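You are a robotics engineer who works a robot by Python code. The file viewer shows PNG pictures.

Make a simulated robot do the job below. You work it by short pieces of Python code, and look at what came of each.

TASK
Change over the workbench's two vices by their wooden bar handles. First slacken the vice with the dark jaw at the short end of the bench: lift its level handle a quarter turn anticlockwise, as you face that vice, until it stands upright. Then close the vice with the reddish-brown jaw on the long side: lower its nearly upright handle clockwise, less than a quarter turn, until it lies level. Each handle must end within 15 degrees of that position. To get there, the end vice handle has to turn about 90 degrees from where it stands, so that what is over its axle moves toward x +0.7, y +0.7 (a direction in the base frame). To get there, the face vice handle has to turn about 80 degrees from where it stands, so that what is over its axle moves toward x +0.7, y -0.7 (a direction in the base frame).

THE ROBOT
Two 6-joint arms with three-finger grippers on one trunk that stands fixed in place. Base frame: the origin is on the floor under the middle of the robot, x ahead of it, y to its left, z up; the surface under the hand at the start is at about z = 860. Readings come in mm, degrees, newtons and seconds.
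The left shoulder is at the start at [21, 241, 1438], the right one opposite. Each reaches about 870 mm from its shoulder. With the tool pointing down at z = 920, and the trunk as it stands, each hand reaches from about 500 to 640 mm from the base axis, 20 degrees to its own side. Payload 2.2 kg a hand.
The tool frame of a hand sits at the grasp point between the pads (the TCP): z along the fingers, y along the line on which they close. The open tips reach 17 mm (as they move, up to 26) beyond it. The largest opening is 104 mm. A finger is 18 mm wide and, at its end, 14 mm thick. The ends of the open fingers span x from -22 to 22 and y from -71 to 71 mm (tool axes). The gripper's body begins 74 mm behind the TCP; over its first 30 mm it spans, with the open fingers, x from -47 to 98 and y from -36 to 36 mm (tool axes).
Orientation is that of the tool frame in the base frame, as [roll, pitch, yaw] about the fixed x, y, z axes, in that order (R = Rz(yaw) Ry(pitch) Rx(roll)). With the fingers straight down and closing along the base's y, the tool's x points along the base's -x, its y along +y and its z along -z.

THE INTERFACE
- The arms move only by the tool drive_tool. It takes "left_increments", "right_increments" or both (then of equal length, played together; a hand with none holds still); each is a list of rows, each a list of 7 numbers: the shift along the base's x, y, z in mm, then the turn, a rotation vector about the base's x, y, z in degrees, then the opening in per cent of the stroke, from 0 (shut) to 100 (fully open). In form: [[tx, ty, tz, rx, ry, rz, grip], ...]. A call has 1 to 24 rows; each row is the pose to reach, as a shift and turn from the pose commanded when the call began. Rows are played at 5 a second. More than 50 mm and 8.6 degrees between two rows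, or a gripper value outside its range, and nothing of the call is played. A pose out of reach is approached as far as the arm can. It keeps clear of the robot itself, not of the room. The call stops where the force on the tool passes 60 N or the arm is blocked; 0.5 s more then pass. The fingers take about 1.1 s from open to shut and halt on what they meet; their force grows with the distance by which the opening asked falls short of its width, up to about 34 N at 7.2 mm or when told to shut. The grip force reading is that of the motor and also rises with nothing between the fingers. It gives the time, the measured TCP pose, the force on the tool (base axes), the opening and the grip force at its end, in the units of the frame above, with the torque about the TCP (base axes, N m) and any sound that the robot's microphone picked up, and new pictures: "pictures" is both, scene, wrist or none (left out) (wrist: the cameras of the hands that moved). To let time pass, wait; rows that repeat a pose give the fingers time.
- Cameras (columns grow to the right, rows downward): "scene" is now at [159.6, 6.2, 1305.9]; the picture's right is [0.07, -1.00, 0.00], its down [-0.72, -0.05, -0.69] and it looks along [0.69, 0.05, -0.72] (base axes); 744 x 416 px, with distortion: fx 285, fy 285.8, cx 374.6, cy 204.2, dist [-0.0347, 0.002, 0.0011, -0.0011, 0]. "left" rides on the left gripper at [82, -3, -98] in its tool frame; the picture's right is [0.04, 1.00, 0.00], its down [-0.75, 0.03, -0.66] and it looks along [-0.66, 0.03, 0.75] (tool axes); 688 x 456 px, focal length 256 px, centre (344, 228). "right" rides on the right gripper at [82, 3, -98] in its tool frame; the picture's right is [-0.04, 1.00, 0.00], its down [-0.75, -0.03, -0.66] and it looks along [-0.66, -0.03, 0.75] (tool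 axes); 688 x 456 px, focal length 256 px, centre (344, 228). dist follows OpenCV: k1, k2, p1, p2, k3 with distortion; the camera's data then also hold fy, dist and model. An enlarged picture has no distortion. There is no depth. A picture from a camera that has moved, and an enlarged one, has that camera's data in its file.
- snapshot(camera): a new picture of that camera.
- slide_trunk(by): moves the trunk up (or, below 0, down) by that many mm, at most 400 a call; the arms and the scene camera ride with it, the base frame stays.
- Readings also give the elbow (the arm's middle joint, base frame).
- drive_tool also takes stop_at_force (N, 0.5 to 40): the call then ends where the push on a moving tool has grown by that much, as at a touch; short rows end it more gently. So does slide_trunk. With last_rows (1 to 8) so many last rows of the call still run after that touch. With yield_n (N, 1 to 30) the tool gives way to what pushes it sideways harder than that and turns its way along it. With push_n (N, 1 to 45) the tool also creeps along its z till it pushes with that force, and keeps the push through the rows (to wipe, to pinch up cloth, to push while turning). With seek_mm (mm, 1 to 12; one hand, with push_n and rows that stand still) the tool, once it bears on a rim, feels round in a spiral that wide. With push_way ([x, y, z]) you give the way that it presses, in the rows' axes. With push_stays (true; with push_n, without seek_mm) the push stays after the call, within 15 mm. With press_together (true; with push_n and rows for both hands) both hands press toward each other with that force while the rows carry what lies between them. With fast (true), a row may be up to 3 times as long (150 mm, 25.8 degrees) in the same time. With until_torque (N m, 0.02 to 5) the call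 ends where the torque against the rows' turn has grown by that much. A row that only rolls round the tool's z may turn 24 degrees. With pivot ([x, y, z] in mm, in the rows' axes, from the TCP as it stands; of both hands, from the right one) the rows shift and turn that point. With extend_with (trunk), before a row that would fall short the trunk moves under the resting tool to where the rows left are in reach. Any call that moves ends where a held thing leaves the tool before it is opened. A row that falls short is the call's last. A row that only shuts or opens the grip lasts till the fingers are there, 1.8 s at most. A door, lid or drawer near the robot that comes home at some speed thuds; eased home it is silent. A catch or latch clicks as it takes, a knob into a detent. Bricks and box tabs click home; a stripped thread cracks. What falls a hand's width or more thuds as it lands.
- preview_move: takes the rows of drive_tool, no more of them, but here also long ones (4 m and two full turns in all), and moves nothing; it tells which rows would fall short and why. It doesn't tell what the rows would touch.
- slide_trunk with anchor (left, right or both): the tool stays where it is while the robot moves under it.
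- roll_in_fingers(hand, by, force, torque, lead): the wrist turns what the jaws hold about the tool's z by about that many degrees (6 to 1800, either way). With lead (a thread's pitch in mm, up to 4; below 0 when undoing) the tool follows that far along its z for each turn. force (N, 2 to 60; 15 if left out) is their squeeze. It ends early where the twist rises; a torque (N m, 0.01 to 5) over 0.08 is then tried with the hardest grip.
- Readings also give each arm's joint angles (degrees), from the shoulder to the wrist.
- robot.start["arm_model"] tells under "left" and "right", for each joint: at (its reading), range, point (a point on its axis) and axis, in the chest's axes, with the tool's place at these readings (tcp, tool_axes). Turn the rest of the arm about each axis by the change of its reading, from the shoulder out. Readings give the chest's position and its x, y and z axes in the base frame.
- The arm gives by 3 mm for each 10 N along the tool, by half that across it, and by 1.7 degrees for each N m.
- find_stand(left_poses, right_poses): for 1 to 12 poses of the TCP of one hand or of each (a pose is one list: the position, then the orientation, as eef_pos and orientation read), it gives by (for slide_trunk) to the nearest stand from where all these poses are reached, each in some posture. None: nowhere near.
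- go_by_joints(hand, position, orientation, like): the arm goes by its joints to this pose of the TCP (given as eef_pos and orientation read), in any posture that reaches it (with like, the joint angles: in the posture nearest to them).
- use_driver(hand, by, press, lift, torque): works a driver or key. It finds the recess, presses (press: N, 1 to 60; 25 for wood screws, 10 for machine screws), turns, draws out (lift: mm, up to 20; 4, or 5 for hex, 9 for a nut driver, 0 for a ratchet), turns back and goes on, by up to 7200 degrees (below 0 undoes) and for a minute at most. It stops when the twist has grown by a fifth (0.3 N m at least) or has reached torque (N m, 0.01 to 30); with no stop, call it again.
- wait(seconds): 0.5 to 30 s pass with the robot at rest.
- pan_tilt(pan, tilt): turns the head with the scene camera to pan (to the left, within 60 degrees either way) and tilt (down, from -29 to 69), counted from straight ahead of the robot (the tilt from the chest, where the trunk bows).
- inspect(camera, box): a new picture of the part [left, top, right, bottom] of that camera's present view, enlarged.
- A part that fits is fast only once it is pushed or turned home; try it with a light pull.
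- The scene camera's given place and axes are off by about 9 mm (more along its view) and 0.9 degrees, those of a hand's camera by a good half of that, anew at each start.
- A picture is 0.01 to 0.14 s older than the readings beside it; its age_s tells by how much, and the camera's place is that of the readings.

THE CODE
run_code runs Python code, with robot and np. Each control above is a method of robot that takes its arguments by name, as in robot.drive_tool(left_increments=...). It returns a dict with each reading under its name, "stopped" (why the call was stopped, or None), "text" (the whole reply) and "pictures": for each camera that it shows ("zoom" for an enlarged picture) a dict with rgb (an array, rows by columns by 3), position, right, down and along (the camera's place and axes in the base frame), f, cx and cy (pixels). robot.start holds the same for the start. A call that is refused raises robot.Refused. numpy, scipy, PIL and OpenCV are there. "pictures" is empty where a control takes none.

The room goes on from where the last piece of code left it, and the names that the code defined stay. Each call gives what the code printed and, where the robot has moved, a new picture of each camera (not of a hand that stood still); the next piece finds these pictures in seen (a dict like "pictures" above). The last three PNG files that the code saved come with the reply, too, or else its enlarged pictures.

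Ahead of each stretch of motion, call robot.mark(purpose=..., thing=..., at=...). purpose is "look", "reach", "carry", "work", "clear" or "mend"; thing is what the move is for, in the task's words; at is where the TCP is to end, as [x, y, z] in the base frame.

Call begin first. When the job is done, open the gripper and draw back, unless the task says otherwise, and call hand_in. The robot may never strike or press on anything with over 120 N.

Request:
begin()

```text
The code runs in /workdir/runs/start0.
time: 0.0
left_eef_pos: [478.4, 217.6, 1026.4]
left_orientation: [180.0, 0.0, 179.9]
left_contact_force: [-0.2, 0.2, 0.6]
left_wrist_torque: [0.0, 0.04, -0.02]
left_grip_width: 104.2
left_grasp_force: 0.0
left_joint angles: [22.1, -4.0, 0.0, 93.0, -4.1, -115.0, -0.2]
left_elbow: [176.7, 215.8, 1131.5]
right_eef_pos: [533.8, -233.6, 983.9]
right_orientation: [180.0, 0.0, -180.0]
right_contact_force: [-0.5, 1.2, -0.4]
right_wrist_torque: [-0.01, -0.03, 0.01]
right_grip_width: 103.8
right_grasp_force: 0.1
right_joint angles: [30.1, -1.0, 0.0, 72.7, -0.8, -102.7, 0.3]
right_elbow: [220.4, -236.2, 1153.8]
trunk travel left (down, up): [-630.0, 112.0]
chest position: [2.7, 0.4, 1437.7]
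chest axes: [[1.0, 0.0004, -0.003], [-0.0004, 1.0, 0.0], [0.003, 0.0, 1.0]]
head pan, tilt: [3.9, 46.3]
at 0 s; pictures: scene, right, left
```

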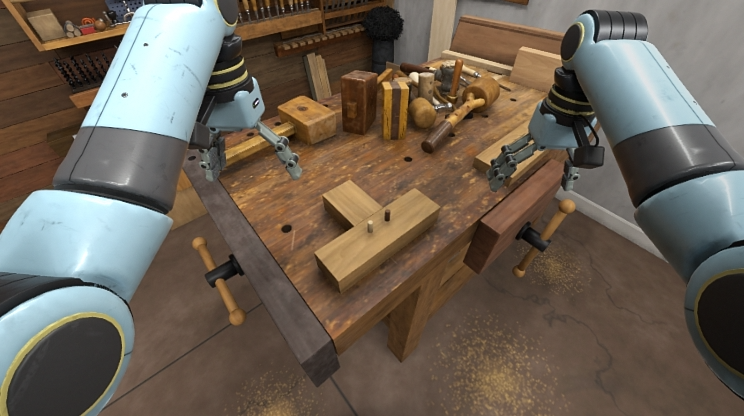

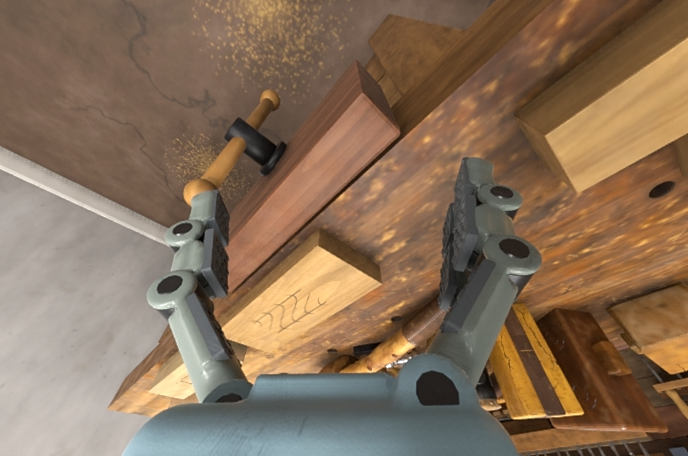

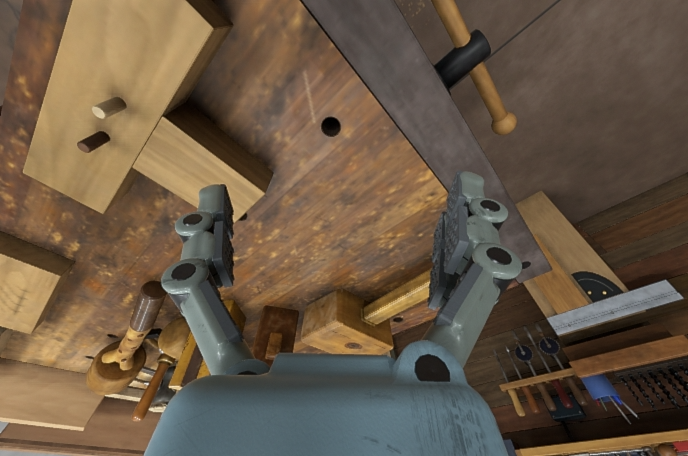

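```python
from PIL import Image
import json
S=robot.start
print(S.keys())
for k,p in S['pictures'].items():
    print(k,{a:(b if a!='rgb' else b.shape) for a,b in p.items()})
print(json.dumps(S['arm_model'],default=lambda o:o.tolist()))
z1=robot.inspect(camera='scene',box=[170,220,290,340])
z2=robot.inspect(camera='scene',box=[480,180,600,300])
z3=robot.inspect(camera='left',box=[400,0,550,150])
for i,z in enumerate([z1,z2,z3]):
    p=z['pictures']['zoom']
    print({a:(b if a!='rgb' else b.shape) for a,b in p.items()})
    Image.fromarray(p['rgb']).save(f'z{i}.png')
```

```text
dict_keys(['stopped', 'text', 'time', 'left_eef_pos', 'left_orientation', 'left_contact_force', 'left_wrist_torque', 'left_grip_width', 'left_grasp_force', 'left_joint angles', 'left_elbow', 'right_eef_pos', 'right_orientation', 'right_contact_force', 'right_wrist_torque', 'right_grip_width', 'right_grasp_force', 'right_joint angles', 'right_elbow', 'trunk travel left (down, up)', 'chest position', 'chest axes', 'head pan, tilt', 'pictures', 'arm_model'])
scene {'position': array([ 159.6,    6.2, 1305.9]), 'right': array([ 0.0691, -0.9976,  0.    ]), 'down': array([-0.7221, -0.05  , -0.69  ]), 'along': array([ 0.6884,  0.0477, -0.7238]), 'f': 285.0, 'cx': 374.6, 'cy': 204.2, 'fy': 285.8, 'dist': array([-0.0347,  0.002 ,  0.0011, -0.0011,  0.    ]), 'model': 'radial', 'age_s': 0.028, 'rgb': (416, 744, 3)}
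right {'position': array([ 454.6, -231.3, 1081.4]), 'right': array([ 0.0386,  0.9992, -0.0011]), 'down': array([ 0.7538, -0.0284,  0.6565]), 'along': array([ 0.656 , -0.0262, -0.7543]), 'f': 256.0, 'cx': 344.0, 'cy': 228.0, 'age_s': 0.029, 'rgb': (456, 688, 3)}
left {'position': array([ 395. ,  214.2, 1124.2]), 'right': array([-4.040e-02,  9.992e-01, -1.000e-04]), 'down': array([0.7547, 0.0306, 0.6553]), 'along': array([ 0.6548,  0.0264, -0.7553]), 'f': 256.0, 'cx': 344.0, 'cy': 228.0, 'age_s': 0.021, 'rgb': (456, 688, 3)}
{"left": {"at": [22.13, -3.99, 0.0, 93.0, -4.08, -114.97, -0.21], "range": [[-66.0, 170.0], [-23.0, 147.0], [0.0, 0.0], [2.0, 144.0], [-164.0, 164.0], [-115.0, 115.0], [-172.0, 172.0]], "point": [[19.4, 170.2, 0.3], [19.4, 241.2, 0.3], [58.2, 234.0, -94.9], [176.7, 217.3, -305.4], [281.4, 215.5, -289.7], [476.4, 216.3, -198.2], [476.6, 216.3, -253.2]], "axis": [[0.0, -1.0, 0.0], [0.9262, 0.0, 0.3771], [0.0, 0.0, 0.0], [-0.0263, -0.9976, 0.0645], [-0.9052, -0.0036, -0.425], [0.004, -1.0, 0.0001], [-0.003, 0.0, 1.0]], "slides": [false, false, false, false, false, false, false], "tcp": [477.0, 216.3, -410.4], "tool_axes": [[-1.0, -0.0004, -0.003], [-0.0004, 1.0, 0.0], [0.003, 0.0, -1.0]]}, "right": {"at": [30.14, -0.95, 0.0, 72.69, -0.84, -102.68, 0.27], "range": [[-66.0, 170.0], [-23.0, 147.0], [0.0, 0.0], [2.0, 144.0], [-164.0, 164.0], [-115.0, 115.0], [-172.0, 172.0]], "point": [[19.4, -170.2, 0.3], [19.4, -241.2, 0.3], [71.1, -239.5, -88.8], [218.1, -235.5, -281.2], [323.7, -234.5, -288.3], [533.8, -233.4, -240.4], [533.9, -233.4, -295.4]], "axis": [[0.0, -1.0, 0.0], [-0.8646, 0.0, -0.5024], [0.0, 0.0, 0.0], [0.0084, -0.9999, -0.0144], [0.9749, 0.005, 0.2224], [0.0051, -1.0, -0.0001], [0.003, 0.0001, -1.0]], "slides": [false, false, false, false, false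, false, false], "tcp": [534.4, -233.4, -452.5], "tool_axes": [[-1.0, -0.0004, -0.003], [-0.0004, 1.0, 0.0001], [0.003, 0.0001, -1.0]]}}
{'position': array([ 159.6,    6.2, 1305.9]), 'right': array([ 0.0691, -0.9976,  0.    ]), 'down': array([-0.7221, -0.05  , -0.69  ]), 'along': array([ 0.6884,  0.0477, -0.7238]), 'f': 969.2, 'cx': 871.8, 'cy': -53.8, 'age_s': 0.028, 'rgb': (417, 744, 3)}
{'position': array([ 159.6,    6.2, 1305.9]), 'right': array([ 0.0691, -0.9976,  0.    ]), 'down': array([-0.7221, -0.05  , -0.69  ]), 'along': array([ 0.6884,  0.0477, -0.7238]), 'f': 967.1, 'cx': -201.5, 'cy': 84.5, 'age_s': 0.028, 'rgb': (417, 744, 3)}
{'position': array([ 395. ,  214.2, 1124.2]), 'right': array([-4.040e-02,  9.992e-01, -1.000e-04]), 'down': array([0.7547, 0.0306, 0.6553]), 'along': array([ 0.6548,  0.0264, -0.7553]), 'f': 778.2, 'cx': -54.2, 'cy': 693.1, 'age_s': 0.021, 'rgb': (456, 688, 3)}
at 0 s; pictures: z0.png, z1.png, z2.png
```

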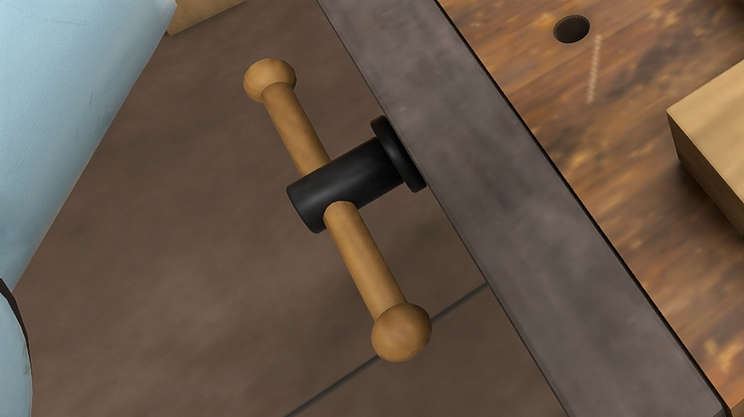

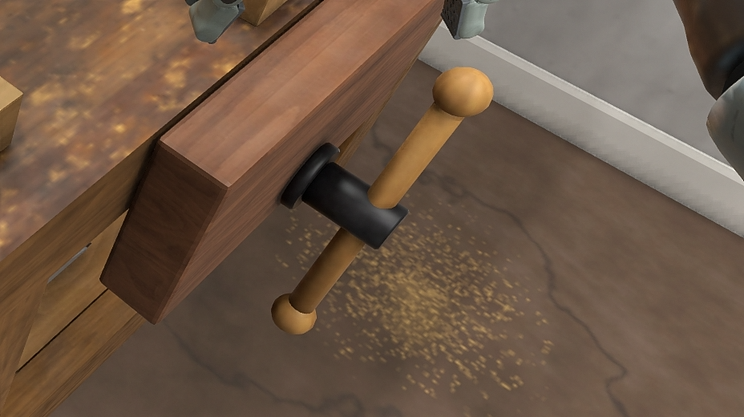

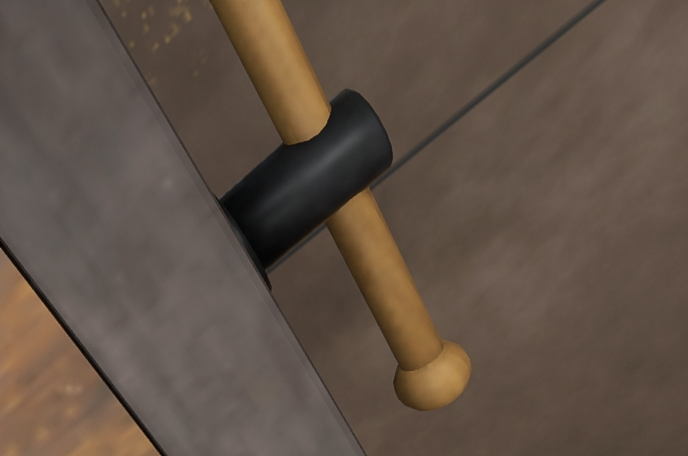

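```python
z4=robot.inspect(camera='right',box=[160,70,320,220])
p=z4['pictures']['zoom'];print({a:(b if a!='rgb' else b.shape) for a,b in p.items()})
Image.fromarray(p['rgb']).save('z3.png')
Image.fromarray(S['pictures']['scene']['rgb']).resize((1488,832),Image.LANCZOS).save('s.png')
```

```text
{'position': array([ 454.6, -231.3, 1081.4]), 'right': array([ 0.0386,  0.9992, -0.0011]), 'down': array([ 0.7538, -0.0284,  0.6565]), 'along': array([ 0.656 , -0.0262, -0.7543]), 'f': 778.2, 'cx': 660.2, 'cy': 480.3, 'age_s': 0.029, 'rgb': (456, 688, 3)}
at 0 s; pictures: z3.png, s.png
```

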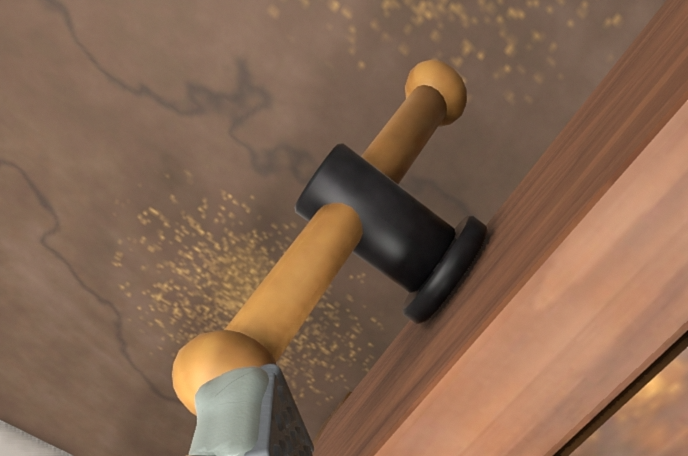

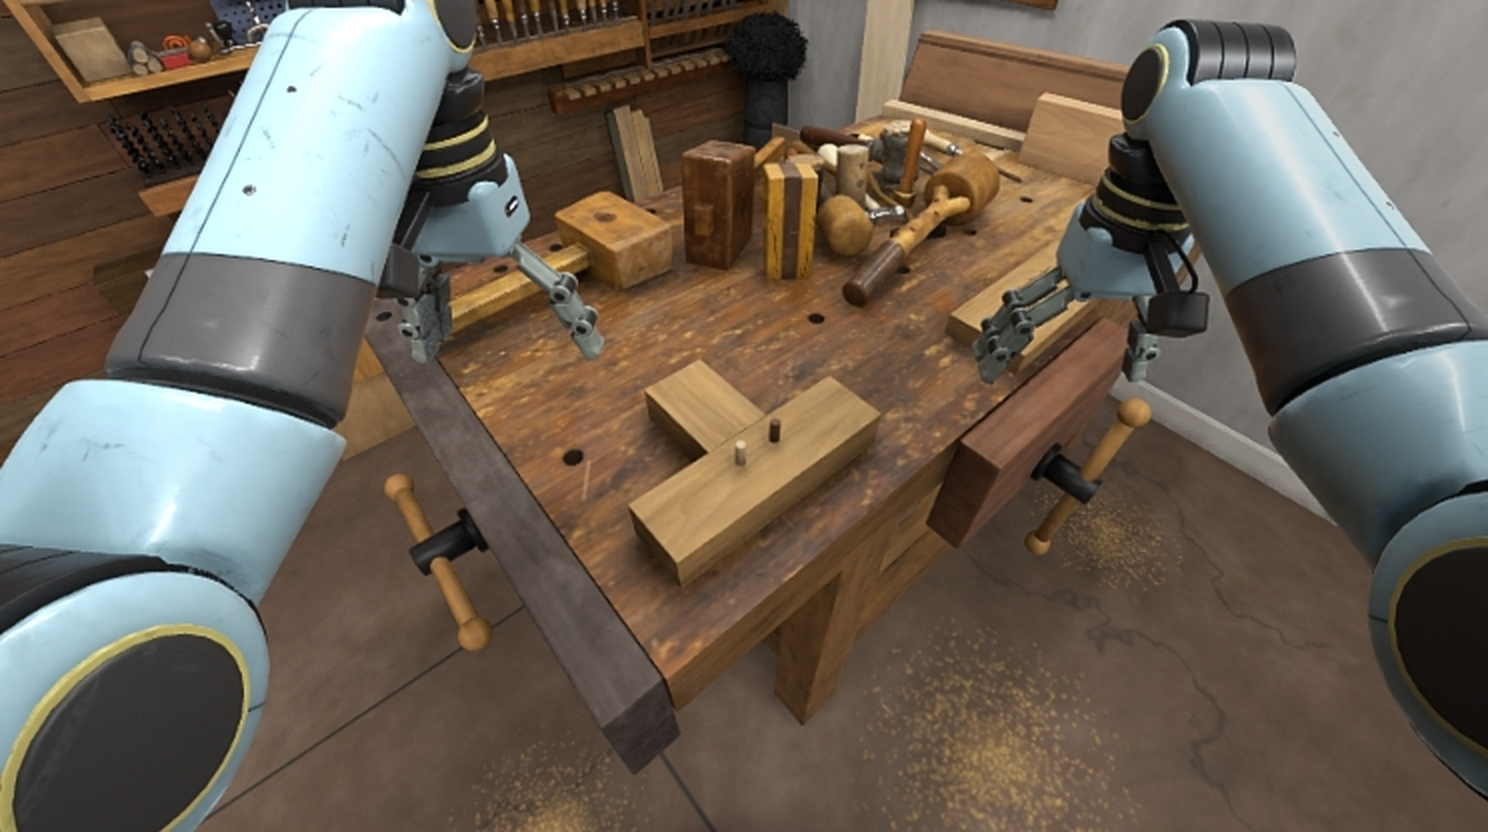

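```python
import cv2
np.set_printoptions(precision=1,suppress=True)
def ray(p,u,v):
    if 'dist' in p and p.get('dist') is not None:
        K=np.array([[p['f'],0,p['cx']],[0,p.get('fy',p['f']),p['cy']],[0,0,1.]])
        x,y=cv2.undistortPoints(np.array([[[u,v]]],float),K,np.array(p['dist'],float))[0,0]
    else:
        x=(u-p['cx'])/p['f'];y=(v-p['cy'])/p['f']
    d=x*np.array(p['right'])+y*np.array(p['down'])+np.array(p['along'])
    return np.array(p['position'],float),d/np.linalg.norm(d)
def tri(*rs):
    A=np.zeros((3,3));b=np.zeros(3)
    for o,d in rs:
        M=np.eye(3)-np.outer(d,d);A+=M;b+=M@o
    X=np.linalg.solve(A,b)
    return X,[round(float(np.linalg.norm(np.cross(X-o,d))),1) for o,d in rs]
def atz(r,z):
    o,d=r;return o+d*(z-o[2])/d[2]
Z1,Z2,Z3,Z4=[z['pictures']['zoom'] for z in (z1,z2,z3,z4)]
P=S['pictures']
print('end far knob',tri(ray(Z1,270,80),ray(Z3,432,374)))
print('end hub/bar',tri(ray(Z1,329,190),ray(Z3,326,163)))
print('hole',tri(ray(Z1,571,29),ray(P['left'],331,126.5)))
print('face top knob',tri(ray(Z2,463,92),ray(Z4,224,376)))
print('face low knob',tri(ray(Z2,294,314),ray(Z4,436,92)))
print('face hub',tri(ray(Z2,368,217),ray(Z4,358,199)))
print('face jaw corner',tri(ray(Z2,227,187),ray(P['right'],361,93)))
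print('face jaw corner inner',tri(ray(Z2,160,139),ray(P['right'],400,133)))
print('face jaw corner low',tri(ray(Z2,155,324),ray(P['right'],358,60)))
for z in (760,770,780,790,800,810):
    print(z,atz(ray(Z1,270,80),z),atz(ray(Z1,329,190),z),atz(ray(Z1,401,332),z))
sc=P['scene']
for uv in [(668/2,683/2),(603/2,730/2),(440/2,360/2),(388/2,375/2),(955/2,445/2)]:
    print(uv,atz(ray(sc,*uv),860))
print([atz(ray(Z1,*uv),860) for uv in [(318,0),(565,417),(437,0),(722,410)]])
```

```text
end far knob (array([496.7, 415.3, 799.8]), [1.0, 1.0])
end hub/bar (array([429.7, 351.2, 787. ]), [1.6, 1.6])
hole (array([486.2, 202.1, 877.3]), [5.1, 5.1])
face top knob (array([ 577.4, -362.1,  888.4]), [2.6, 2.6])
face low knob (array([ 562.9, -346.2,  654.6]), [4.1, 4.1])
face hub (array([ 572.9, -356.5,  767.3]), [3.2, 3.2])
face jaw corner (array([ 509.1, -216.9,  867. ]), [5.1, 5.1])
face jaw corner inner (array([ 541.6, -184.5,  867.2]), [5.1, 5.1])
face jaw corner low (array([ 507. , -214.1,  720.2]), [3.9, 3.9])
760 [523.4 446.2 760. ] [444.3 367.4 760. ] [360.5 286.3 760. ]
770 [516.7 438.2 770. ] [439.1 360.8 770. ] [356.8 281.2 770. ]
780 [510.1 430.1 780. ] [433.9 354.2 780. ] [353.1 276.1 780. ]
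790 [503.4 422.1 790. ] [428.7 347.6 790. ] [349.4 271.  790. ]
800 [496.7 414.  800. ] [423.5 341.  800. ] [345.8 265.8 800. ]
810 [490.1 405.9 810. ] [418.3 334.4 810. ] [342.1 260.7 810. ]
(334.0, 341.5) [298.4  76.4 860. ]
(301.5, 365.0) [263.4 117.1 860. ]
(220.0, 180.0) [637.7 407.4 860. ]
(194.0, 187.5) [608.4 457.3 860. ]
(477.5, 222.5) [ 546.9 -178.3  860. ]
[array([515.8, 366. , 860. ]), array([292.6, 149. , 860. ]), array([520.8, 294.3, 860. ]), array([300.1,  81.5, 860. ])]
at 0 s; pictures: none, as the robot has not moved
```

```python
def proj(p,X):
    X=np.atleast_2d(X)-np.array(p['position'],float)
    x=X@np.array(p['right']);y=X@np.array(p['down']);z=X@np.array(p['along'])
    x=x/z;y=y/z
    if p.get('dist') is not None:
        k1,k2,p1,p2,k3=p['dist'];r2=x*x+y*y;k=1+k1*r2+k2*r2**2+k3*r2**3
        x,y=x*k+2*p1*x*y+p2*(r2+2*x*x),y*k+p1*(r2+2*y*y)+2*p2*x*y
    uv=np.stack([p['f']*x+p['cx'],p.get('fy',p['f'])*y+p['cy']],-1)
    uv[z<=0]=-1e4
    return uv
xs=np.arange(250,950,1.0);ys=np.arange(500,-500,-1.0)
GX,GY=np.meshgrid(xs[::-1],ys,indexing='ij')
def rect(p,z=860):
    X=np.stack([GX.ravel(),GY.ravel(),np.full(GX.size,z)],-1)
    uv=proj(p,X).reshape(*GX.shape,2).astype(np.float32)
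    return cv2.remap(p['rgb'],uv[...,0],uv[...,1],cv2.INTER_CUBIC)
zs=robot.inspect(camera='scene',box=[200,120,560,340])['pictures']['zoom']
R_s,R_l,R_r=rect(zs),rect(P['left']),rect(P['right'])
Image.fromarray(R_s).save('rs.png');Image.fromarray(R_l).save('rl.png');Image.fromarray(R_r).save('rr.png')
```

```text
at 0 s; pictures: rs.png, rl.png, rr.png
```

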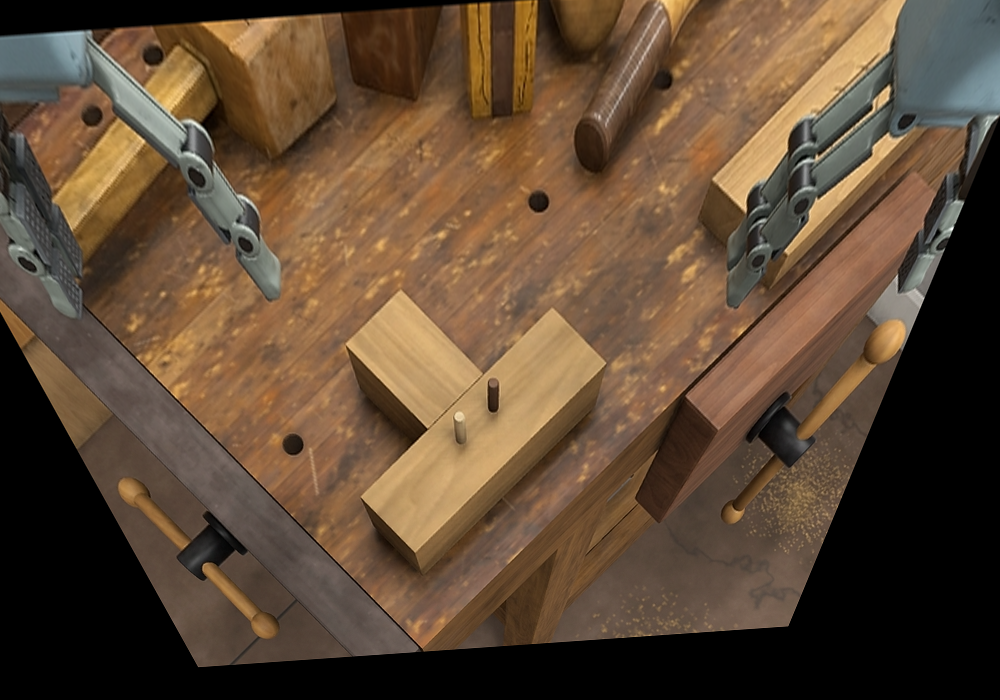

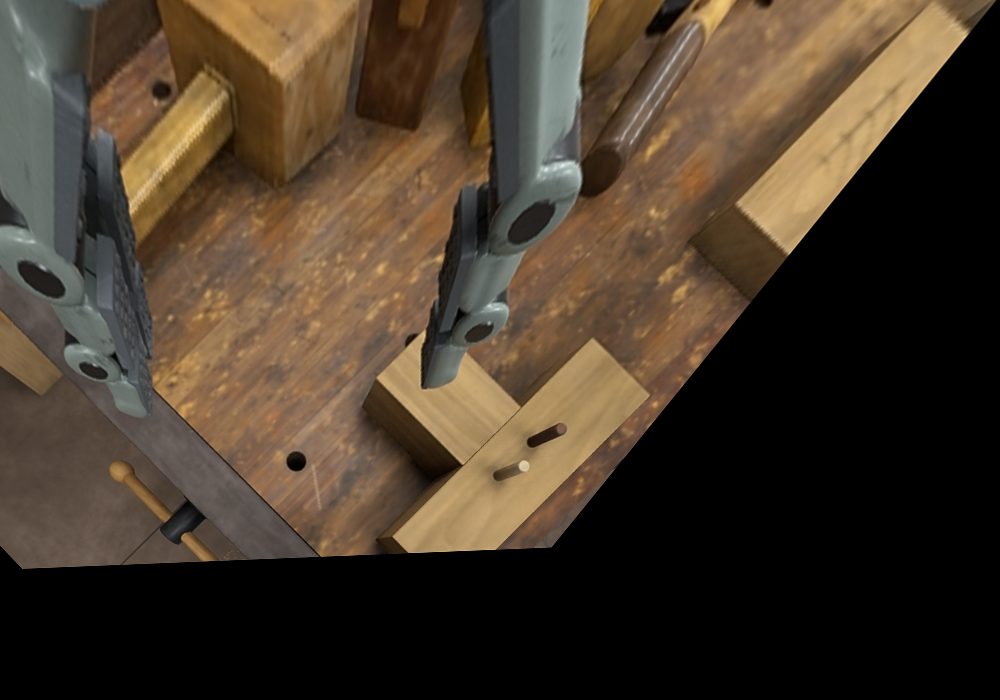

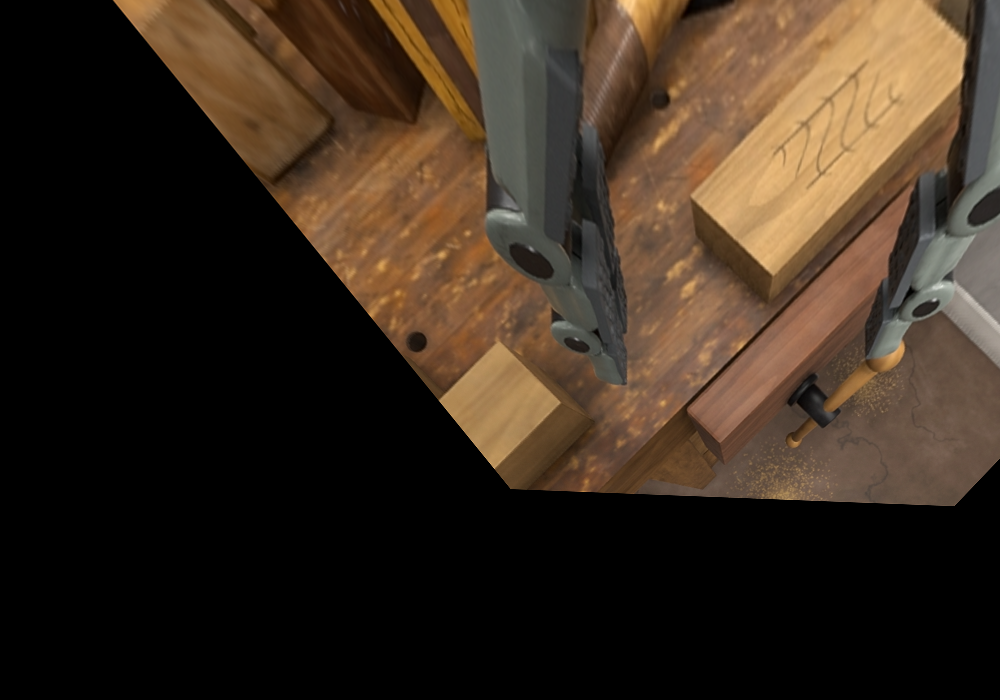

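```python
from scipy.spatial.transform import Rotation as Rot
from scipy.optimize import least_squares
def hp(im):
    g=cv2.cvtColor(im,cv2.COLOR_RGB2GRAY).astype(np.float32)
    return cv2.GaussianBlur(g,(0,0),1.3)-cv2.GaussianBlur(g,(0,0),6)
def w2(i,j): return np.array([xs[-1]-i,500-j,860.])
def match(A,B,h=16,s=36):
    a,b=hp(A),hp(B);out=[]
    for i in range(h+s,A.shape[0]-h-s,16):
        for j in range(h+s,A.shape[1]-h-s,16):
            if A[i-h:i+h+1,j-h:j+h+1].sum(-1).min()==0: continue
            t=a[i-h:i+h+1,j-h:j+h+1]
            gy,gx=np.gradient(t);M=np.array([[np.sum(gx*gx),np.sum(gx*gy)],[np.sum(gx*gy),np.sum(gy*gy)]]);e=np.linalg.eigvalsh(M)
            if e[0]<0.15*e[1]: continue
            r=cv2.matchTemplate(b[i-h-s:i+h+s+1,j-h-s:j+h+s+1],t,cv2.TM_CCOEFF_NORMED)
            k=np.unravel_index(r.argmax(),r.shape)
            if r.max()<0.85 or min(k)==0 or max(k)==2*s: continue
            def sub(m,c,p): return 0.5*(m-p)/(m-2*c+p)
            di=k[0]-s+sub(*r[k[0]-1:k[0]+2,k[1]]);dj=k[1]-s+sub(*r[k[0],k[1]-1:k[1]+2])
            out.append((i,j,di,dj,r.max()))
    out=np.array(out)
    H,m=cv2.findHomography(out[:,:2],out[:,:2]+out[:,2:4],cv2.RANSAC,1.0)
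    print(len(out),m.sum())
    return out[m.ravel()>0]
pics={'s':zs,'l':P['left'],'r':P['right']};RR={'s':R_s,'l':R_l,'r':R_r}
def dirto(p,X):
    d=X-np.array(p['position']);return d/np.linalg.norm(d)
plane=[]
for a,b in (('s','l'),('s','r'),('l','r')):
    for i,j,di,dj,c in match(RR[a],RR[b]):
        plane.append((a,dirto(pics[a],w2(i,j)),b,dirto(pics[b],w2(i+di,j+dj))))
free=[('s',ray(Z1,270,80)[1],'l',ray(Z3,432,374)[1]),
('s',ray(Z1,329,190)[1],'l',ray(Z3,326,163)[1]),
('s',ray(Z2,463,92)[1],'r',ray(Z4,224,376)[1]),
('s',ray(Z2,294,314)[1],'r',ray(Z4,436,92)[1]),
('s',ray(Z2,368,217)[1],'r',ray(Z4,358,199)[1]),
('s',ray(Z2,227,187)[1],'r',ray(P['right'],361,93)[1]),
('s',ray(Z2,155,324)[1],'r',ray(P['right'],358,60)[1])]
idx={'s':0,'l':6,'r':12}
def cr(x,c,d):
    k=idx[c];return np.array(pics[c]['position'])+x[k:k+3],Rot.from_rotvec(np.radians(x[k+3:k+6])).apply(d)
sig=np.array([5,5,5,.5,.5,.5]+[3,3,3,.3,.3,.3]*2)
def res(x):
    r=list(x[:18]/sig)+[(x[18]-860)/5]
    for a,da,b,db in plane:
        r+=list((atz(cr(x,a,da),x[18])-atz(cr(x,b,db),x[18]))[:2]/0.7)
    for a,da,b,db in free:
        (o1,d1),(o2,d2)=cr(x,a,da),cr(x,b,db);n=np.cross(d1,d2);r.append((o1-o2)@n/np.linalg.norm(n)/1.0)
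    return np.array(r)
x0=np.zeros(19);x0[18]=860
so=least_squares(res,x0,loss='soft_l1');XC=so.x
np.set_printoptions(precision=2,suppress=True)
print(XC,np.sqrt(np.mean(so.fun[19:]**2)))
for a,da,b,db in free: print(tri(cr(XC,a,da),cr(XC,b,db)))
for z in (770,780,790):
    print(z,[atz(cr(XC,'s',ray(Z1,*uv)[1]),z) for uv in [(270,80),(329,190),(401,332)]])
E=[atz(cr(XC,'s',ray(Z1,*uv)[1]),XC[18]) for uv in [(318,0),(565,417),(437,0),(722,410)]]
print(E,[np.degrees(np.arctan2(*(E[i]-E[i+1])[1::-1])) for i in (0,2)])
```

```text
387 332
337 187
216 98
[ -1.92  -0.64  -5.84  -0.31   0.47   0.24  -0.15  -3.91   2.64  -0.13
  -0.14  -0.02   0.82   5.28  -2.11   0.05  -0.12  -0.15 863.94] 0.388740396985307
(array([513.14, 442.46, 751.74]), [0.5, 0.5])
(array([433.23, 361.42, 755.96]), [0.3, 0.3])
(array([ 593.66, -377.4 ,  861.26]), [0.2, 0.2])
(array([ 565.  , -348.88,  638.67]), [0.9, 0.9])
(array([ 577.81, -361.3 ,  749.72]), [1.0, 1.0])
(array([ 507.9 , -214.92,  860.52]), [0.1, 0.1])
(array([ 505.56, -212.59,  712.42]), [1.8, 1.8])
770 [array([501.4 , 427.35, 770.  ]), array([426.23, 351.93, 770.  ]), array([346.15, 274.  , 770.  ])]
780 [array([494.91, 419.39, 780.  ]), array([421.17, 345.4 , 780.  ]), array([342.59, 268.94, 780.  ])]
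790 [array([488.43, 411.44, 790.  ]), array([416.1 , 338.86, 790.  ]), array([339.03, 263.88, 790.  ])]
[array([497.34, 352.82, 863.94]), array([283.04, 142.89, 863.94]), array([502.7 , 283.71, 863.94]), array([290.78,  77.18, 863.94])] [np.float64(44.409664307265956), np.float64(44.26162457432306)]
at 0 s; pictures: none, as the robot has not moved
```

```python
AM=S['arm_model']
JI=[0,1,3,4,5,6]
def fk(hand,q,chest=None,full=False):
    m=AM[hand];T=np.eye(4);pts=[]
    for i in range(7):
        p=np.array(m['point'][i]);pts.append((T@np.r_[p,1])[:3])
        a=np.array(m['axis'][i],float)
        if not a.any(): continue
        R=Rot.from_rotvec(a/np.linalg.norm(a)*np.radians(q[i]-m['at'][i])).as_matrix()
        D=np.eye(4);D[:3,:3]=R;D[:3,3]=p-R@p;T=T@D
    pos=(T@np.r_[m['tcp'],1])[:3];R=T[:3,:3]@np.array(m['tool_axes']).T
    c,C=chest
    if full: return c+C@pos,C@R,[c+C@p for p in pts]
    return c+C@pos,C@R
def chest_of(r,dz=0): return np.array(r['chest position'])+[0,0,dz],np.array(r['chest axes']).T
def ik(hand,pos,R,chest,q0):
    m=AM[hand];rg=np.array(m['range'])[JI]
    def f(x):
        q=np.zeros(7);q[JI]=x;p,Rr=fk(hand,q,chest)
        return np.r_[p-pos,200*Rot.from_matrix(Rr@R.T).as_rotvec()]
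    s=least_squares(f,np.clip(np.array(q0)[JI],rg[:,0]+.1,rg[:,1]-.1),bounds=(rg[:,0],rg[:,1]),max_nfev=40)
    q=np.zeros(7);q[JI]=s.x
    return q,np.linalg.norm(s.fun)
for h in ('left','right'): print(fk(h,S[h+'_joint angles'],chest_of(S),True))
up=np.array([0,0,1.])
yaw=np.radians(44.5)
U=np.array([np.cos(yaw),np.sin(yaw),0]);V=np.array([np.sin(yaw),-np.cos(yaw),0])
HE=np.array([433,361,753.]);HF=np.array([578.5,-362,750.])
def rot(ax,deg): return Rot.from_rotvec(np.array(ax)*np.radians(deg)).as_matrix()
def frame(z,y):
    z=z/np.linalg.norm(z);y=y-z*(y@z);y=y/np.linalg.norm(y);return np.stack([np.cross(y,z),y,z],1)
# end: inward V, r0=-U, t0=up ; face: inward U, r0= up tilted 10 to V
VICE={'left':dict(H=HE,a=V,r=-U,t=up,ang=90),'right':dict(H=HF,a=U,r=np.cos(.1745)*up+np.sin(.1745)*V,t=np.cos(.1745)*V-np.sin(.1745)*up,ang=80)}
np.set_printoptions(precision=0,suppress=True,linewidth=200)
def trial(hand,R0,dz,rad=75,n=3,q0=None):
    v=VICE[hand];ax=np.cross(v['r'],v['t']);q=S[hand+'_joint angles'] if q0 is None else q0;out=[]
    for th in np.linspace(0,v['ang'],n):
        Q=rot(ax,th);q,e=ik(hand,v['H']+Q@v['r']*rad,Q@R0,chest_of(S,dz),q);out.append((q,e,fk(hand,q,chest_of(S,dz),True)[2][3]))
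    return out
for hand in ('left','right'):
  v=VICE[hand]
  for dz in (0,-150,-300):
    for psi in (0,30,45,60,90):
      z=np.cos(np.radians(psi))*v['a']-np.sin(np.radians(psi))*v['r']
      R0=frame(z,v['t']*(1 if hand=='left' else -1))
      o=trial(hand,R0,dz)
      print(hand,dz,'psi',psi,[(q[JI],round(e)) for q,e,el in o])
```

```text
(array([ 478.05,  216.86, 1025.63]), array([[-1., -0., -0.],
       [-0.,  1.,  0.],
       [ 0.,  0., -1.]]), [array([  22.03,  170.61, 1437.94]), array([  22.  ,  241.61, 1437.94]), array([  60.47,  234.41, 1342.61]), array([ 178.24,  217.71, 1131.69]), array([ 282.99,  215.95, 1147.02]), array([ 478.31,  216.83, 1237.84]), array([ 478.29,  216.84, 1182.84])])
(array([ 535.47, -232.08,  983.3 ]), array([[-1., -0., -0.],
       [-0.,  1.,  0.],
       [ 0.,  0., -1.]]), [array([  22.17, -169.79, 1437.94]), array([  22.2 , -240.79, 1437.94]), array([  73.57, -238.98, 1348.65]), array([ 219.85, -234.71, 1155.71]), array([ 325.42, -233.62, 1148.24]), array([ 535.69, -232.38, 1195.4 ]), array([ 535.58, -232.3 , 1140.4 ])])
left 0 psi 0 [(array([ 12.,  17.,  11., -47.,  74., -62.]), 59), (array([ 14.,  19.,  11., -48.,  80., -14.]), 32), (array([ 18.,  22.,  11., -49.,  79.,  36.]), 37)]
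left 0 psi 30 [(array([  8.,  10.,  11., -17.,  68., -75.]), 35), (array([ 17.,  16.,   2., -36.,  68., -24.]), 37), (array([ 28.,  24.,   2., -71.,  70.,  42.]), 23)]
left 0 psi 45 [(array([  7.,   6.,  11.,  -1.,  66., -84.]), 28), (array([ 17.,  13.,   2., -25.,  60., -33.]), 69), (array([ 33.,  24.,   2., -89.,  64.,  54.]), 48)]
left 0 psi 60 [(array([   8.,    1.,   11., -164.,  -66.,   86.]), 27), (array([ -16.,   11.,   78., -164.,   10.,  114.]), 11), (array([   3.,   24.,   70., -127.,   59.,  114.]), 0)]
left 0 psi 90 [(array([  12.,   -6.,   11., -133.,  -71.,   69.]), 40), (array([  27.,   -7.,    2., -100.,  -54.,   46.]), 89), (array([ 47.,  12.,   2.,  11., -62., -61.]), 58)]
left -150 psi 0 [(array([ -7.,  23.,  55., -42.,  69., -42.]), 0), (array([-11.,  29.,  68., -40.,  62.,  11.]), 0), (array([ -5.,  32.,  63., -40.,  65.,  60.]), 0)]
left -150 psi 30 [(array([-19.,  15.,  72., -15.,  42., -64.]), 0), (array([-26.,  29.,  99., -73.,  18.,  46.]), 0), (array([-11.,  41.,  88., -79.,  47., 101.]), 0)]
left -150 psi 45 [(array([-21.,   9.,  76.,   5.,  36., -86.]), 0), (array([-27.,  25., 108.,  29., -20., -62.]), 0), (array([ -8.,  41.,  95.,  76., -55., -55.]), 0)]
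left -150 psi 60 [(array([ -21.,    2.,   76., -154.,  -37.,   70.]), 0), (array([ -24.,   23.,  112., -164.,   35.,  129.]), 28), (array([  -2.,   37.,   99., -123.,   72.,  137.]), 0)]
left -150 psi 90 [(array([ -12.,  -10.,   69., -127.,  -56.,   41.]), 0), (array([-14.,  -5., 111., -37., -64., -42.]), 0), (array([  12.,   20.,   94.,   20., -106.,  -44.]), 0)]
left -300 psi 0 [(array([-24.,  39.,  95., -31.,  46., -29.]), 0), (array([-26.,  49., 102., -21.,  40.,  16.]), 0), (array([-19.,  52.,  96., -22.,  43.,  67.]), 0)]
left -300 psi 30 [(array([-33.,  27., 109.,   1.,  17., -69.]), 0), (array([-37.,  60., 125.,  -5., -10.,   5.]), 0), (array([-49., 108., 110.,  52.,  24.,  22.]), 0)]
left -300 psi 45 [(array([ -34.,   16.,  113., -140.,  -13.,   64.]), 0), (array([-31.,  51., 133.,   8., -36., -15.]), 0), (array([-12.,  68., 114.,  88., -47., -33.]), 0)]
left -300 psi 60 [(array([ -32.,    3.,  113., -116.,  -18.,   30.]), 0), (array([-22.,  31., 138.,   5., -64., -33.]), 0), (array([  2.,  54., 114.,  70., -79., -24.]), 0)]
left -300 psi 90 [(array([ -23.,  -17.,  106., -115.,  -40.,   12.]), 0), (array([ -6.,  -9., 132., -36., -87., -60.]), 0), (array([  16.,   35.,  112.,   44., -115.,  -29.]), 33)]
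right 0 psi 0 [(array([  30.,   20.,   11.,  126.,  -60., -126.]), 91), (array([ 31.,  20.,  11., 124., -54., -85.]), 125), (array([ 30.,  19.,  11., 124., -48., -45.]), 162)]
right 0 psi 30 [(array([  36.,   21.,   11.,   94.,  -53., -110.]), 50), (array([ 37.,  22.,  11.,  91., -58., -73.]), 132), (array([ 34.,  22.,  11., 101., -60., -41.]), 207)]
right 0 psi 45 [(array([ 40.,  20.,  11.,  74., -51., -97.]), 39), (array([ 41.,  22.,  11.,  75., -62., -69.]), 140), (array([ 36.,  23.,  11.,  90., -66., -42.]), 232)]
right 0 psi 60 [(array([ 44.,  18.,  11.,  52., -52., -83.]), 35), (array([ 44.,  21.,  11.,  60., -65., -67.]), 150), (array([ 39.,  23.,  11.,  78., -72., -46.]), 255)]
right 0 psi 90 [(array([ 49.,  12.,  11.,  14., -59., -60.]), 52), (array([ 49.,  17.,  11.,  32., -72., -66.]), 174), (array([ 45.,  20.,  11.,  48., -82., -61.]), 295)]
right -150 psi 0 [(array([  36.,   24.,   11.,  124.,  -76., -119.]), 13), (array([ 37.,  25.,  11., 123., -69., -78.]), 48), (array([ 36.,  24.,  11., 123., -62., -39.]), 80)]
right -150 psi 30 [(array([ 28.,  27.,  44.,  88., -66., -82.]), 0), (array([ 46.,  27.,  11.,  89., -75., -66.]), 65), (array([ 40.,  26.,  11., 102., -76., -35.]), 135)]
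right -150 psi 45 [(array([ 31.,  26.,  49.,  68., -72., -68.]), 0), (array([ 50.,  27.,  11.,  74., -79., -63.]), 78), (array([ 43.,  27.,  11.,  92., -82., -36.]), 164)]
right -150 psi 60 [(array([ 36.,  23.,  48.,  50., -80., -61.]), 0), (array([ 54.,  25.,  11.,  59., -84., -61.]), 92), (array([ 46.,  27.,  11.,  81., -88., -39.]), 192)]
right -150 psi 90 [(array([ 60.,  14.,  13.,  12., -83., -60.]), 0), (array([ 59.,  20.,  11.,  30., -91., -64.]), 123), (array([  53.,   24.,   11.,   51., -100.,  -56.]), 240)]
right -300 psi 0 [(array([ 17.,  34.,  65., 125., -58., -85.]), 0), (array([ 30.,  31.,  40., 123., -69., -55.]), 0), (array([ 44.,  28.,  11., 119., -76., -30.]), 13)]
right -300 psi 30 [(array([ 24.,  36.,  74.,  87., -70., -53.]), 0), (array([ 57.,  31.,  11.,  86., -90., -57.]), 15), (array([ 49.,  30.,  11., 102., -90., -26.]), 77)]
right -300 psi 45 [(array([ 31.,  33.,  74.,  70., -84., -46.]), 0), (array([ 61.,  30.,  11.,  71., -95., -54.]), 33), (array([ 52.,  30.,  11.,  94., -97., -27.]), 109)]
right -300 psi 60 [(array([ 39.,  28.,  70.,  53., -98., -44.]), 0), (array([  65.,   28.,   11.,   57., -100.,  -54.]), 53), (array([  55.,   30.,   11.,   85., -103.,  -30.]), 141)]
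right -300 psi 90 [(array([  54.,   16.,   52.,   16., -115.,  -53.]), 0), (array([  71.,   22.,   11.,   29., -109.,  -60.]), 91), (array([  62.,   26.,    9.,   57., -115.,  -47.]), 196)]
at 0 s; pictures: none, as the robot has not moved
```

```python
hand='right';v=VICE[hand]
for dz in (-180,-220,-260,-300,-340):
  for phi in (0,15,25,35):
      z=np.cos(np.radians(phi))*v['a']+np.sin(np.radians(phi))*v['t']
      R0=frame(z,-v['t'])
      o=trial(hand,R0,dz,rad=70,q0=[10,30,0,60,-50,55,80])
      print(hand,dz,'phi',phi,[(q[JI],round(e)) for q,e,el in o],o[0][2],o[2][2])
def pose(p,R): return list(map(float,p))+list(map(float,Rot.from_matrix(R).as_euler('xyz',degrees=True)))
def arc(hand,R0,rad=70,n=4):
    v=VICE[hand];ax=np.cross(v['r'],v['t'])
    return [pose(v['H']+rot(ax,th)@v['r']*rad,rot(ax,th)@R0) for th in np.linspace(0,v['ang'],n)]
RL0=frame(V,up)
for phi in (0,15,25):
    z=np.cos(np.radians(phi))*v['a']+np.sin(np.radians(phi))*v['t']
    print(phi,robot.find_stand(right_poses=arc('right',frame(z,-v['t'])))['text'])
print(robot.find_stand(left_poses=arc('left',RL0))['text'])
```

```text
right -180 phi 0 [(array([ 38.,  25.,  11., -57.,  78.,  63.]), 1), (array([ 38.,  25.,  11., -58.,  72., 104.]), 33), (array([ 37.,  24.,  11., -57.,  66., 142.]), 63)] [ 237. -385. 1030.] [ 234. -383. 1026.]
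right -180 phi 15 [(array([ 15.,  25.,  52., -49.,  48.,  75.]), 0), (array([ 32.,  26.,  24., -62.,  59., 113.]), 0), (array([ 40.,  25.,  11., -72.,  62., 149.]), 39)] [ 130. -384.  964.] [ 245. -387. 1040.]
right -180 phi 25 [(array([  9.,  23.,  63., -48.,  32.,  75.]), 0), (array([ 21.,  26.,  49., -75.,  43., 133.]), 0), (array([ 43.,  25.,  11., -84.,  59., 155.]), 26)] [  99. -375.  950.] [ 255. -388. 1051.]
right -180 phi 35 [(array([  5.,  20.,  71., -46.,  18.,  73.]), 0), (array([ 17.,  26.,  61., -97.,  35., 156.]), 0), (array([ 46.,  25.,  11., -96.,  58., 163.]), 15)] [  80. -360.  940.] [ 266. -386. 1062.]
right -220 phi 0 [(array([ 24.,  28.,  42., -55.,  68.,  79.]), 0), (array([ 41.,  27.,  11., -59.,  75., 106.]), 15), (array([ 39.,  26.,  11., -58.,  70., 144.]), 44)] [ 172. -400.  952.] [ 240. -390.  996.]
right -220 phi 15 [(array([ 11.,  27.,  64., -52.,  43.,  84.]), 0), (array([ 24.,  28.,  45., -65.,  54., 127.]), 0), (array([ 43.,  27.,  11., -73.,  66., 151.]), 21)] [ 109. -399.  924.] [ 252. -395. 1012.]
right -220 phi 25 [(array([  6.,  26.,  73., -55.,  27.,  87.]), 0), (array([ 18.,  29.,  60., -81.,  42., 145.]), 0), (array([ 46.,  27.,  11., -85.,  64., 158.]), 9)] [  84. -390.  913.] [ 262. -396. 1025.]
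right -220 phi 35 [(array([  3.,  23.,  80., -65.,  14.,  94.]), 0), (array([  15.,   28.,   70., -105.,   36.,  168.]), 0), (array([ 45.,  27.,  19., -99.,  63., 170.]), 0)] [  69. -374.  903.] [ 258. -395. 1020.]
right -260 phi 0 [(array([ 19.,  30.,  55., -55.,  62.,  87.]), 0), (array([ 39.,  28.,  19., -59.,  76., 112.]), 0), (array([ 41.,  27.,  11., -59.,  73., 147.]), 26)] [ 149. -414.  908.] [ 247. -396.  968.]
right -260 phi 15 [(array([  9.,  30.,  73., -56.,  38.,  93.]), 0), (array([ 20.,  31.,  57., -69.,  50., 137.]), 0), (array([ 45.,  28.,  11., -75.,  70., 154.]), 5)] [  97. -414.  889.] [ 259. -402.  986.]
right -260 phi 25 [(array([  4.,  29.,  81., -64.,  24., 100.]), 0), (array([ 16.,  31.,  69., -86.,  41., 156.]), 0), (array([ 38.,  29.,  30., -87.,  66., 172.]), 0)] [  75. -405.  880.] [ 231. -407.  959.]
right -260 phi 35 [(array([  2.,  25.,  88., -91.,  12., 124.]), 0), (array([  15.,   31.,   75., -105.,   39.,  172.]), 8), (array([  47.,   28.,   19., -100.,   68.,  172.]), 15)] [  63. -388.  869.] [ 265. -402.  994.]
right -300 phi 0 [(array([ 17.,  33.,  64., -55.,  58.,  94.]), 0), (array([ 30.,  31.,  41., -57.,  68., 125.]), 0), (array([ 44.,  28.,  11., -60.,  77., 149.]), 10)] [ 135. -429.  872.] [ 254. -403.  941.]
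right -300 phi 15 [(array([  8.,  33.,  80., -60.,  35., 102.]), 0), (array([ 19.,  34.,  65., -72.,  48., 146.]), 0), (array([ 35.,  30.,  34., -75.,  67., 170.]), 0)] [  89. -430.  858.] [ 217. -414.  913.]
right -300 phi 25 [(array([  4.,  32.,  88., -75.,  22., 116.]), 0), (array([ 15.,  34.,  76., -91.,  42., 165.]), 0), (array([ 41.,  30.,  30., -86.,  70., 172.]), 16)] [  71. -422.  849.] [ 238. -414.  933.]
right -300 phi 35 [(array([   2.,   28.,   94., -116.,   14.,  153.]), 0), (array([  15.,   34.,   78., -101.,   40.,  172.]), 20), (array([  54.,   29.,   13., -103.,   73.,  172.]), 28)] [  61. -404.  837.] [ 284. -407.  987.]
right -340 phi 0 [(array([ 16.,  36.,  72., -56.,  55., 101.]), 0), (array([ 26.,  33.,  53., -57.,  64., 133.]), 0), (array([ 37.,  30.,  28., -59.,  73., 160.]), 0)] [ 127. -443.  840.] [ 226. -413.  879.]
right -340 phi 15 [(array([  7.,  37.,  87., -65.,  32., 112.]), 0), (array([ 18.,  36.,  72., -74.,  47., 154.]), 0), (array([ 36.,  32.,  38., -74.,  69., 172.]), 13)] [  86. -446.  829.] [ 217. -422.  879.]
right -340 phi 25 [(array([  4.,  35.,  94., -87.,  21., 132.]), 0), (array([ 16.,  37.,  80., -93.,  43., 172.]), 3), (array([ 45.,  31.,  27., -87.,  75., 172.]), 30)] [  70. -439.  820.] [ 252. -419.  913.]
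right -340 phi 35 [(array([   2.,   32.,  100., -131.,   17.,  172.]), 1), (array([ 16.,  36.,  80., -98.,  42., 172.]), 32), (array([  64.,   30.,    2., -107.,   75.,  170.]), 38)] [  63. -421.  807.] [ 304. -411.  995.]
0 by: -500.0
15 by: -400.0
25 by: -400.0
code7:17: UserWarning: Gimbal lock detected. Setting third angle to zero since it is not possible to uniquely determine all angles.
  print(robot.find_stand(left_poses=arc('left',RL0))['text'])
by: -300.0
at 0 s; pictures: scene
```

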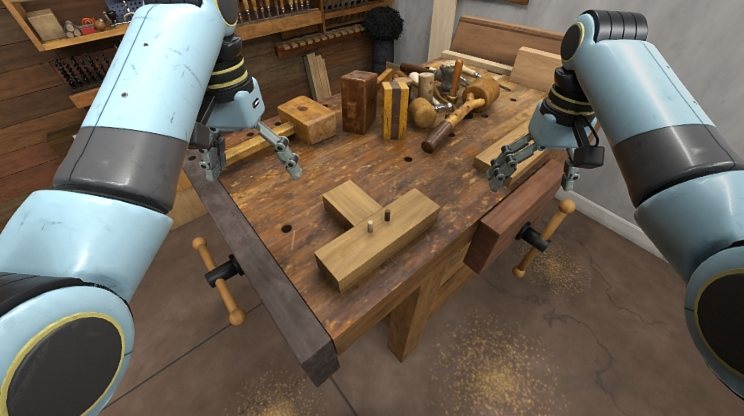

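```python
def grasp_R(hand,phi,psi):
    v=VICE[hand];R=frame(v['a'],-v['t'])
    s=-1 if hand=='left' else 1
    z1=np.cos(np.radians(phi))*v['a']+s*np.sin(np.radians(phi))*v['t']
    R=frame(z1,-v['t'])
    z=np.cos(np.radians(psi))*z1-np.sin(np.radians(psi))*v['r']
    return frame(z,R[:,1])
for dz in (-200,-260,-300,-340):
  for phi,psi in ((0,0),(10,0),(10,10),(20,10)):
      o=trial('left',grasp_R('left',phi,psi),dz,rad=70,q0=[-10,30,0,70,140,-60,-40])
      print('L',dz,phi,psi,[(q[JI],round(e)) for q,e,el in o])
for dz in (-260,-300,-340,-380):
  for phi,psi in ((0,0),(10,0),(10,-10),(15,-15)):
      o=trial('right',grasp_R('right',phi,psi),dz,rad=70,q0=[15,30,0,60,125,-58,-86])
      print('R',dz,phi,psi,[(q[JI],round(e)) for q,e,el in o])
```

```text
L -200 0 0 [(array([-13.,  28.,  71., 141., -61., -35.]), 0), (array([-16.,  33.,  80., 143., -55.,  15.]), 0), (array([-10.,  37.,  75., 144., -58.,  64.]), 0)]
L -200 10 0 [(array([-17.,  31.,  81., 131., -50., -25.]), 0), (array([-14.,  37.,  81., 133., -58.,  25.]), 0), (array([ -2.,  36.,  66., 137., -72.,  68.]), 0)]
L -200 10 10 [(array([-22.,  29.,  86., 137., -39., -30.]), 0), (array([-20.,  39.,  92., 128., -43.,  32.]), 0), (array([ -6.,  40.,  75., 129., -64.,  76.]), 0)]
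L -200 20 10 [(array([-24.,  32.,  94., 117., -30., -11.]), 0), (array([-17.,  42.,  92., 116., -49.,  42.]), 0), (array([  3.,  38.,  66., 123., -78.,  75.]), 0)]
L -260 0 0 [(array([-20.,  34.,  86., 145., -52., -30.]), 0), (array([-21.,  42.,  93., 150., -47.,  18.]), 0), (array([-15.,  45.,  88., 150., -49.,  68.]), 0)]
L -260 10 0 [(array([-23.,  39.,  94., 134., -42., -18.]), 0), (array([-19.,  45.,  93., 139., -50.,  30.]), 0), (array([ -8.,  43.,  80., 143., -64.,  73.]), 0)]
L -260 10 10 [(array([-27.,  37., 100., 139., -30., -24.]), 0), (array([-25.,  50., 103., 135., -34.,  36.]), 0), (array([-10.,  48.,  87., 135., -57.,  82.]), 0)]
L -260 20 10 [(array([-29.,  41., 106., 114., -23.,   2.]), 0), (array([-21.,  52., 102., 123., -41.,  48.]), 0), (array([ -2.,  45.,  79., 129., -72.,  83.]), 0)]
L -300 0 0 [(array([-23.,  40.,  95., 149., -46., -28.]), 0), (array([-25.,  49., 101., 157., -41.,  17.]), 0), (array([-18.,  51.,  95., 157., -44.,  67.]), 0)]
L -300 10 0 [(array([-26.,  45., 102., 139., -36., -16.]), 0), (array([-22.,  53., 100., 147., -44.,  30.]), 0), (array([-11.,  49.,  87., 148., -59.,  75.]), 0)]
L -300 10 10 [(array([-31.,  43., 107., 145., -24., -24.]), 0), (array([-29.,  60., 109., 147., -27.,  32.]), 0), (array([-13.,  55.,  93., 141., -52.,  83.]), 0)]
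L -300 20 10 [(array([-32.,  49., 113., 114., -17.,   9.]), 0), (array([-25.,  62., 108., 132., -34.,  48.]), 0), (array([ -4.,  51.,  85., 133., -68.,  86.]), 0)]
L -340 0 0 [(array([-27.,  47., 102., 156., -40., -29.]), 0), (array([-26.,  55., 106., 164., -37.,  16.]), 8), (array([-20.,  58., 100., 164., -40.,  67.]), 6)]
L -340 10 0 [(array([-30.,  54., 109., 150., -30., -19.]), 0), (array([-27.,  63., 106., 160., -38.,  24.]), 0), (array([-14.,  56.,  94., 155., -53.,  75.]), 0)]
L -340 10 10 [(array([-34.,  53., 114., 160., -17., -32.]), 0), (array([-32.,  70., 113., 164., -23.,  22.]), 8), (array([-16.,  64.,  99., 149., -47.,  82.]), 0)]
L -340 20 10 [(array([-36.,  60., 120., 126.,  -8.,   6.]), 0), (array([-33.,  79., 113., 162., -25.,  28.]), 0), (array([ -6.,  57.,  91., 138., -64.,  88.]), 0)]
R -260 0 0 [(array([ 19.,  30.,  55., 125., -62., -93.]), 0), (array([ 39.,  28.,  18., 121., -76., -68.]), 0), (array([ 41.,  27.,  11., 121., -73., -33.]), 26)]
R -260 10 0 [(array([ 12.,  31.,  68., 125., -46., -89.]), 0), (array([ 24.,  30.,  49., 117., -57., -51.]), 0), (array([ 44.,  28.,  11., 111., -71., -29.]), 12)]
R -260 10 -10 [(array([  13.,   28.,   60.,  140.,  -51., -105.]), 0), (array([ 19.,  28.,  52., 129., -49., -59.]), 0), (array([ 31.,  27.,  32., 117., -58., -22.]), 0)]
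R -260 15 -15 [(array([  11.,   26.,   61.,  148.,  -47., -113.]), 0), (array([ 15.,  28.,  60., 130., -38., -60.]), 0), (array([ 23.,  28.,  48., 110., -46., -11.]), 0)]
R -300 0 0 [(array([ 17.,  33.,  64., 125., -59., -86.]), 0), (array([ 30.,  31.,  41., 123., -68., -55.]), 0), (array([ 44.,  28.,  11., 120., -77., -31.]), 10)]
R -300 10 0 [(array([ 10.,  34.,  76., 123., -43., -81.]), 0), (array([ 21.,  33.,  59., 115., -54., -42.]), 0), (array([ 39.,  30.,  25., 111., -71., -18.]), 0)]
R -300 10 -10 [(array([ 11.,  30.,  70., 139., -46., -98.]), 0), (array([ 17.,  31.,  63., 126., -45., -50.]), 0), (array([ 25.,  30.,  48., 115., -53., -10.]), 0)]
R -300 15 -15 [(array([   9.,   28.,   71.,  147.,  -41., -108.]), 0), (array([ 13.,  30.,  70., 125., -34., -50.]), 0), (array([ 20.,  30.,  59., 106., -44.,   0.]), 0)]
R -340 0 0 [(array([ 16.,  36.,  72., 124., -55., -79.]), 0), (array([ 26.,  33.,  53., 123., -64., -47.]), 0), (array([ 37.,  30.,  28., 121., -73., -20.]), 0)]
R -340 10 0 [(array([ 10.,  37.,  82., 120., -40., -73.]), 0), (array([ 20.,  36.,  67., 113., -52., -34.]), 0), (array([ 32.,  32.,  43., 111., -67.,  -6.]), 0)]
R -340 10 -10 [(array([ 10.,  34.,  77., 137., -41., -91.]), 0), (array([ 15.,  34.,  71., 122., -41., -42.]), 0), (array([ 22.,  33.,  58., 112., -51.,  -1.]), 0)]
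R -340 15 -15 [(array([   7.,   31.,   79.,  145.,  -35., -101.]), 0), (array([ 12.,  33.,  77., 119., -31., -39.]), 0), (array([ 19.,  33.,  67., 101., -43.,  10.]), 0)]
R -380 0 0 [(array([ 16.,  39.,  78., 123., -53., -73.]), 0), (array([ 25.,  36.,  61., 122., -61., -40.]), 0), (array([ 31.,  33.,  44., 122., -68., -10.]), 0)]
R -380 10 0 [(array([ 10.,  40.,  88., 117., -37., -65.]), 0), (array([ 20.,  38.,  73., 111., -50., -26.]), 0), (array([ 30.,  35.,  53., 110., -65.,   2.]), 0)]
R -380 10 -10 [(array([  9.,  37.,  84., 135., -37., -84.]), 0), (array([ 15.,  37.,  77., 119., -38., -33.]), 0), (array([ 21.,  35.,  66., 109., -49.,   8.]), 0)]
R -380 15 -15 [(array([  7.,  35.,  86., 143., -31., -95.]), 0), (array([ 11.,  36.,  83., 112., -28., -27.]), 0), (array([ 18.,  36.,  74.,  97., -43.,  20.]), 0)]
at 0 s; pictures: none, as the robot has not moved
```

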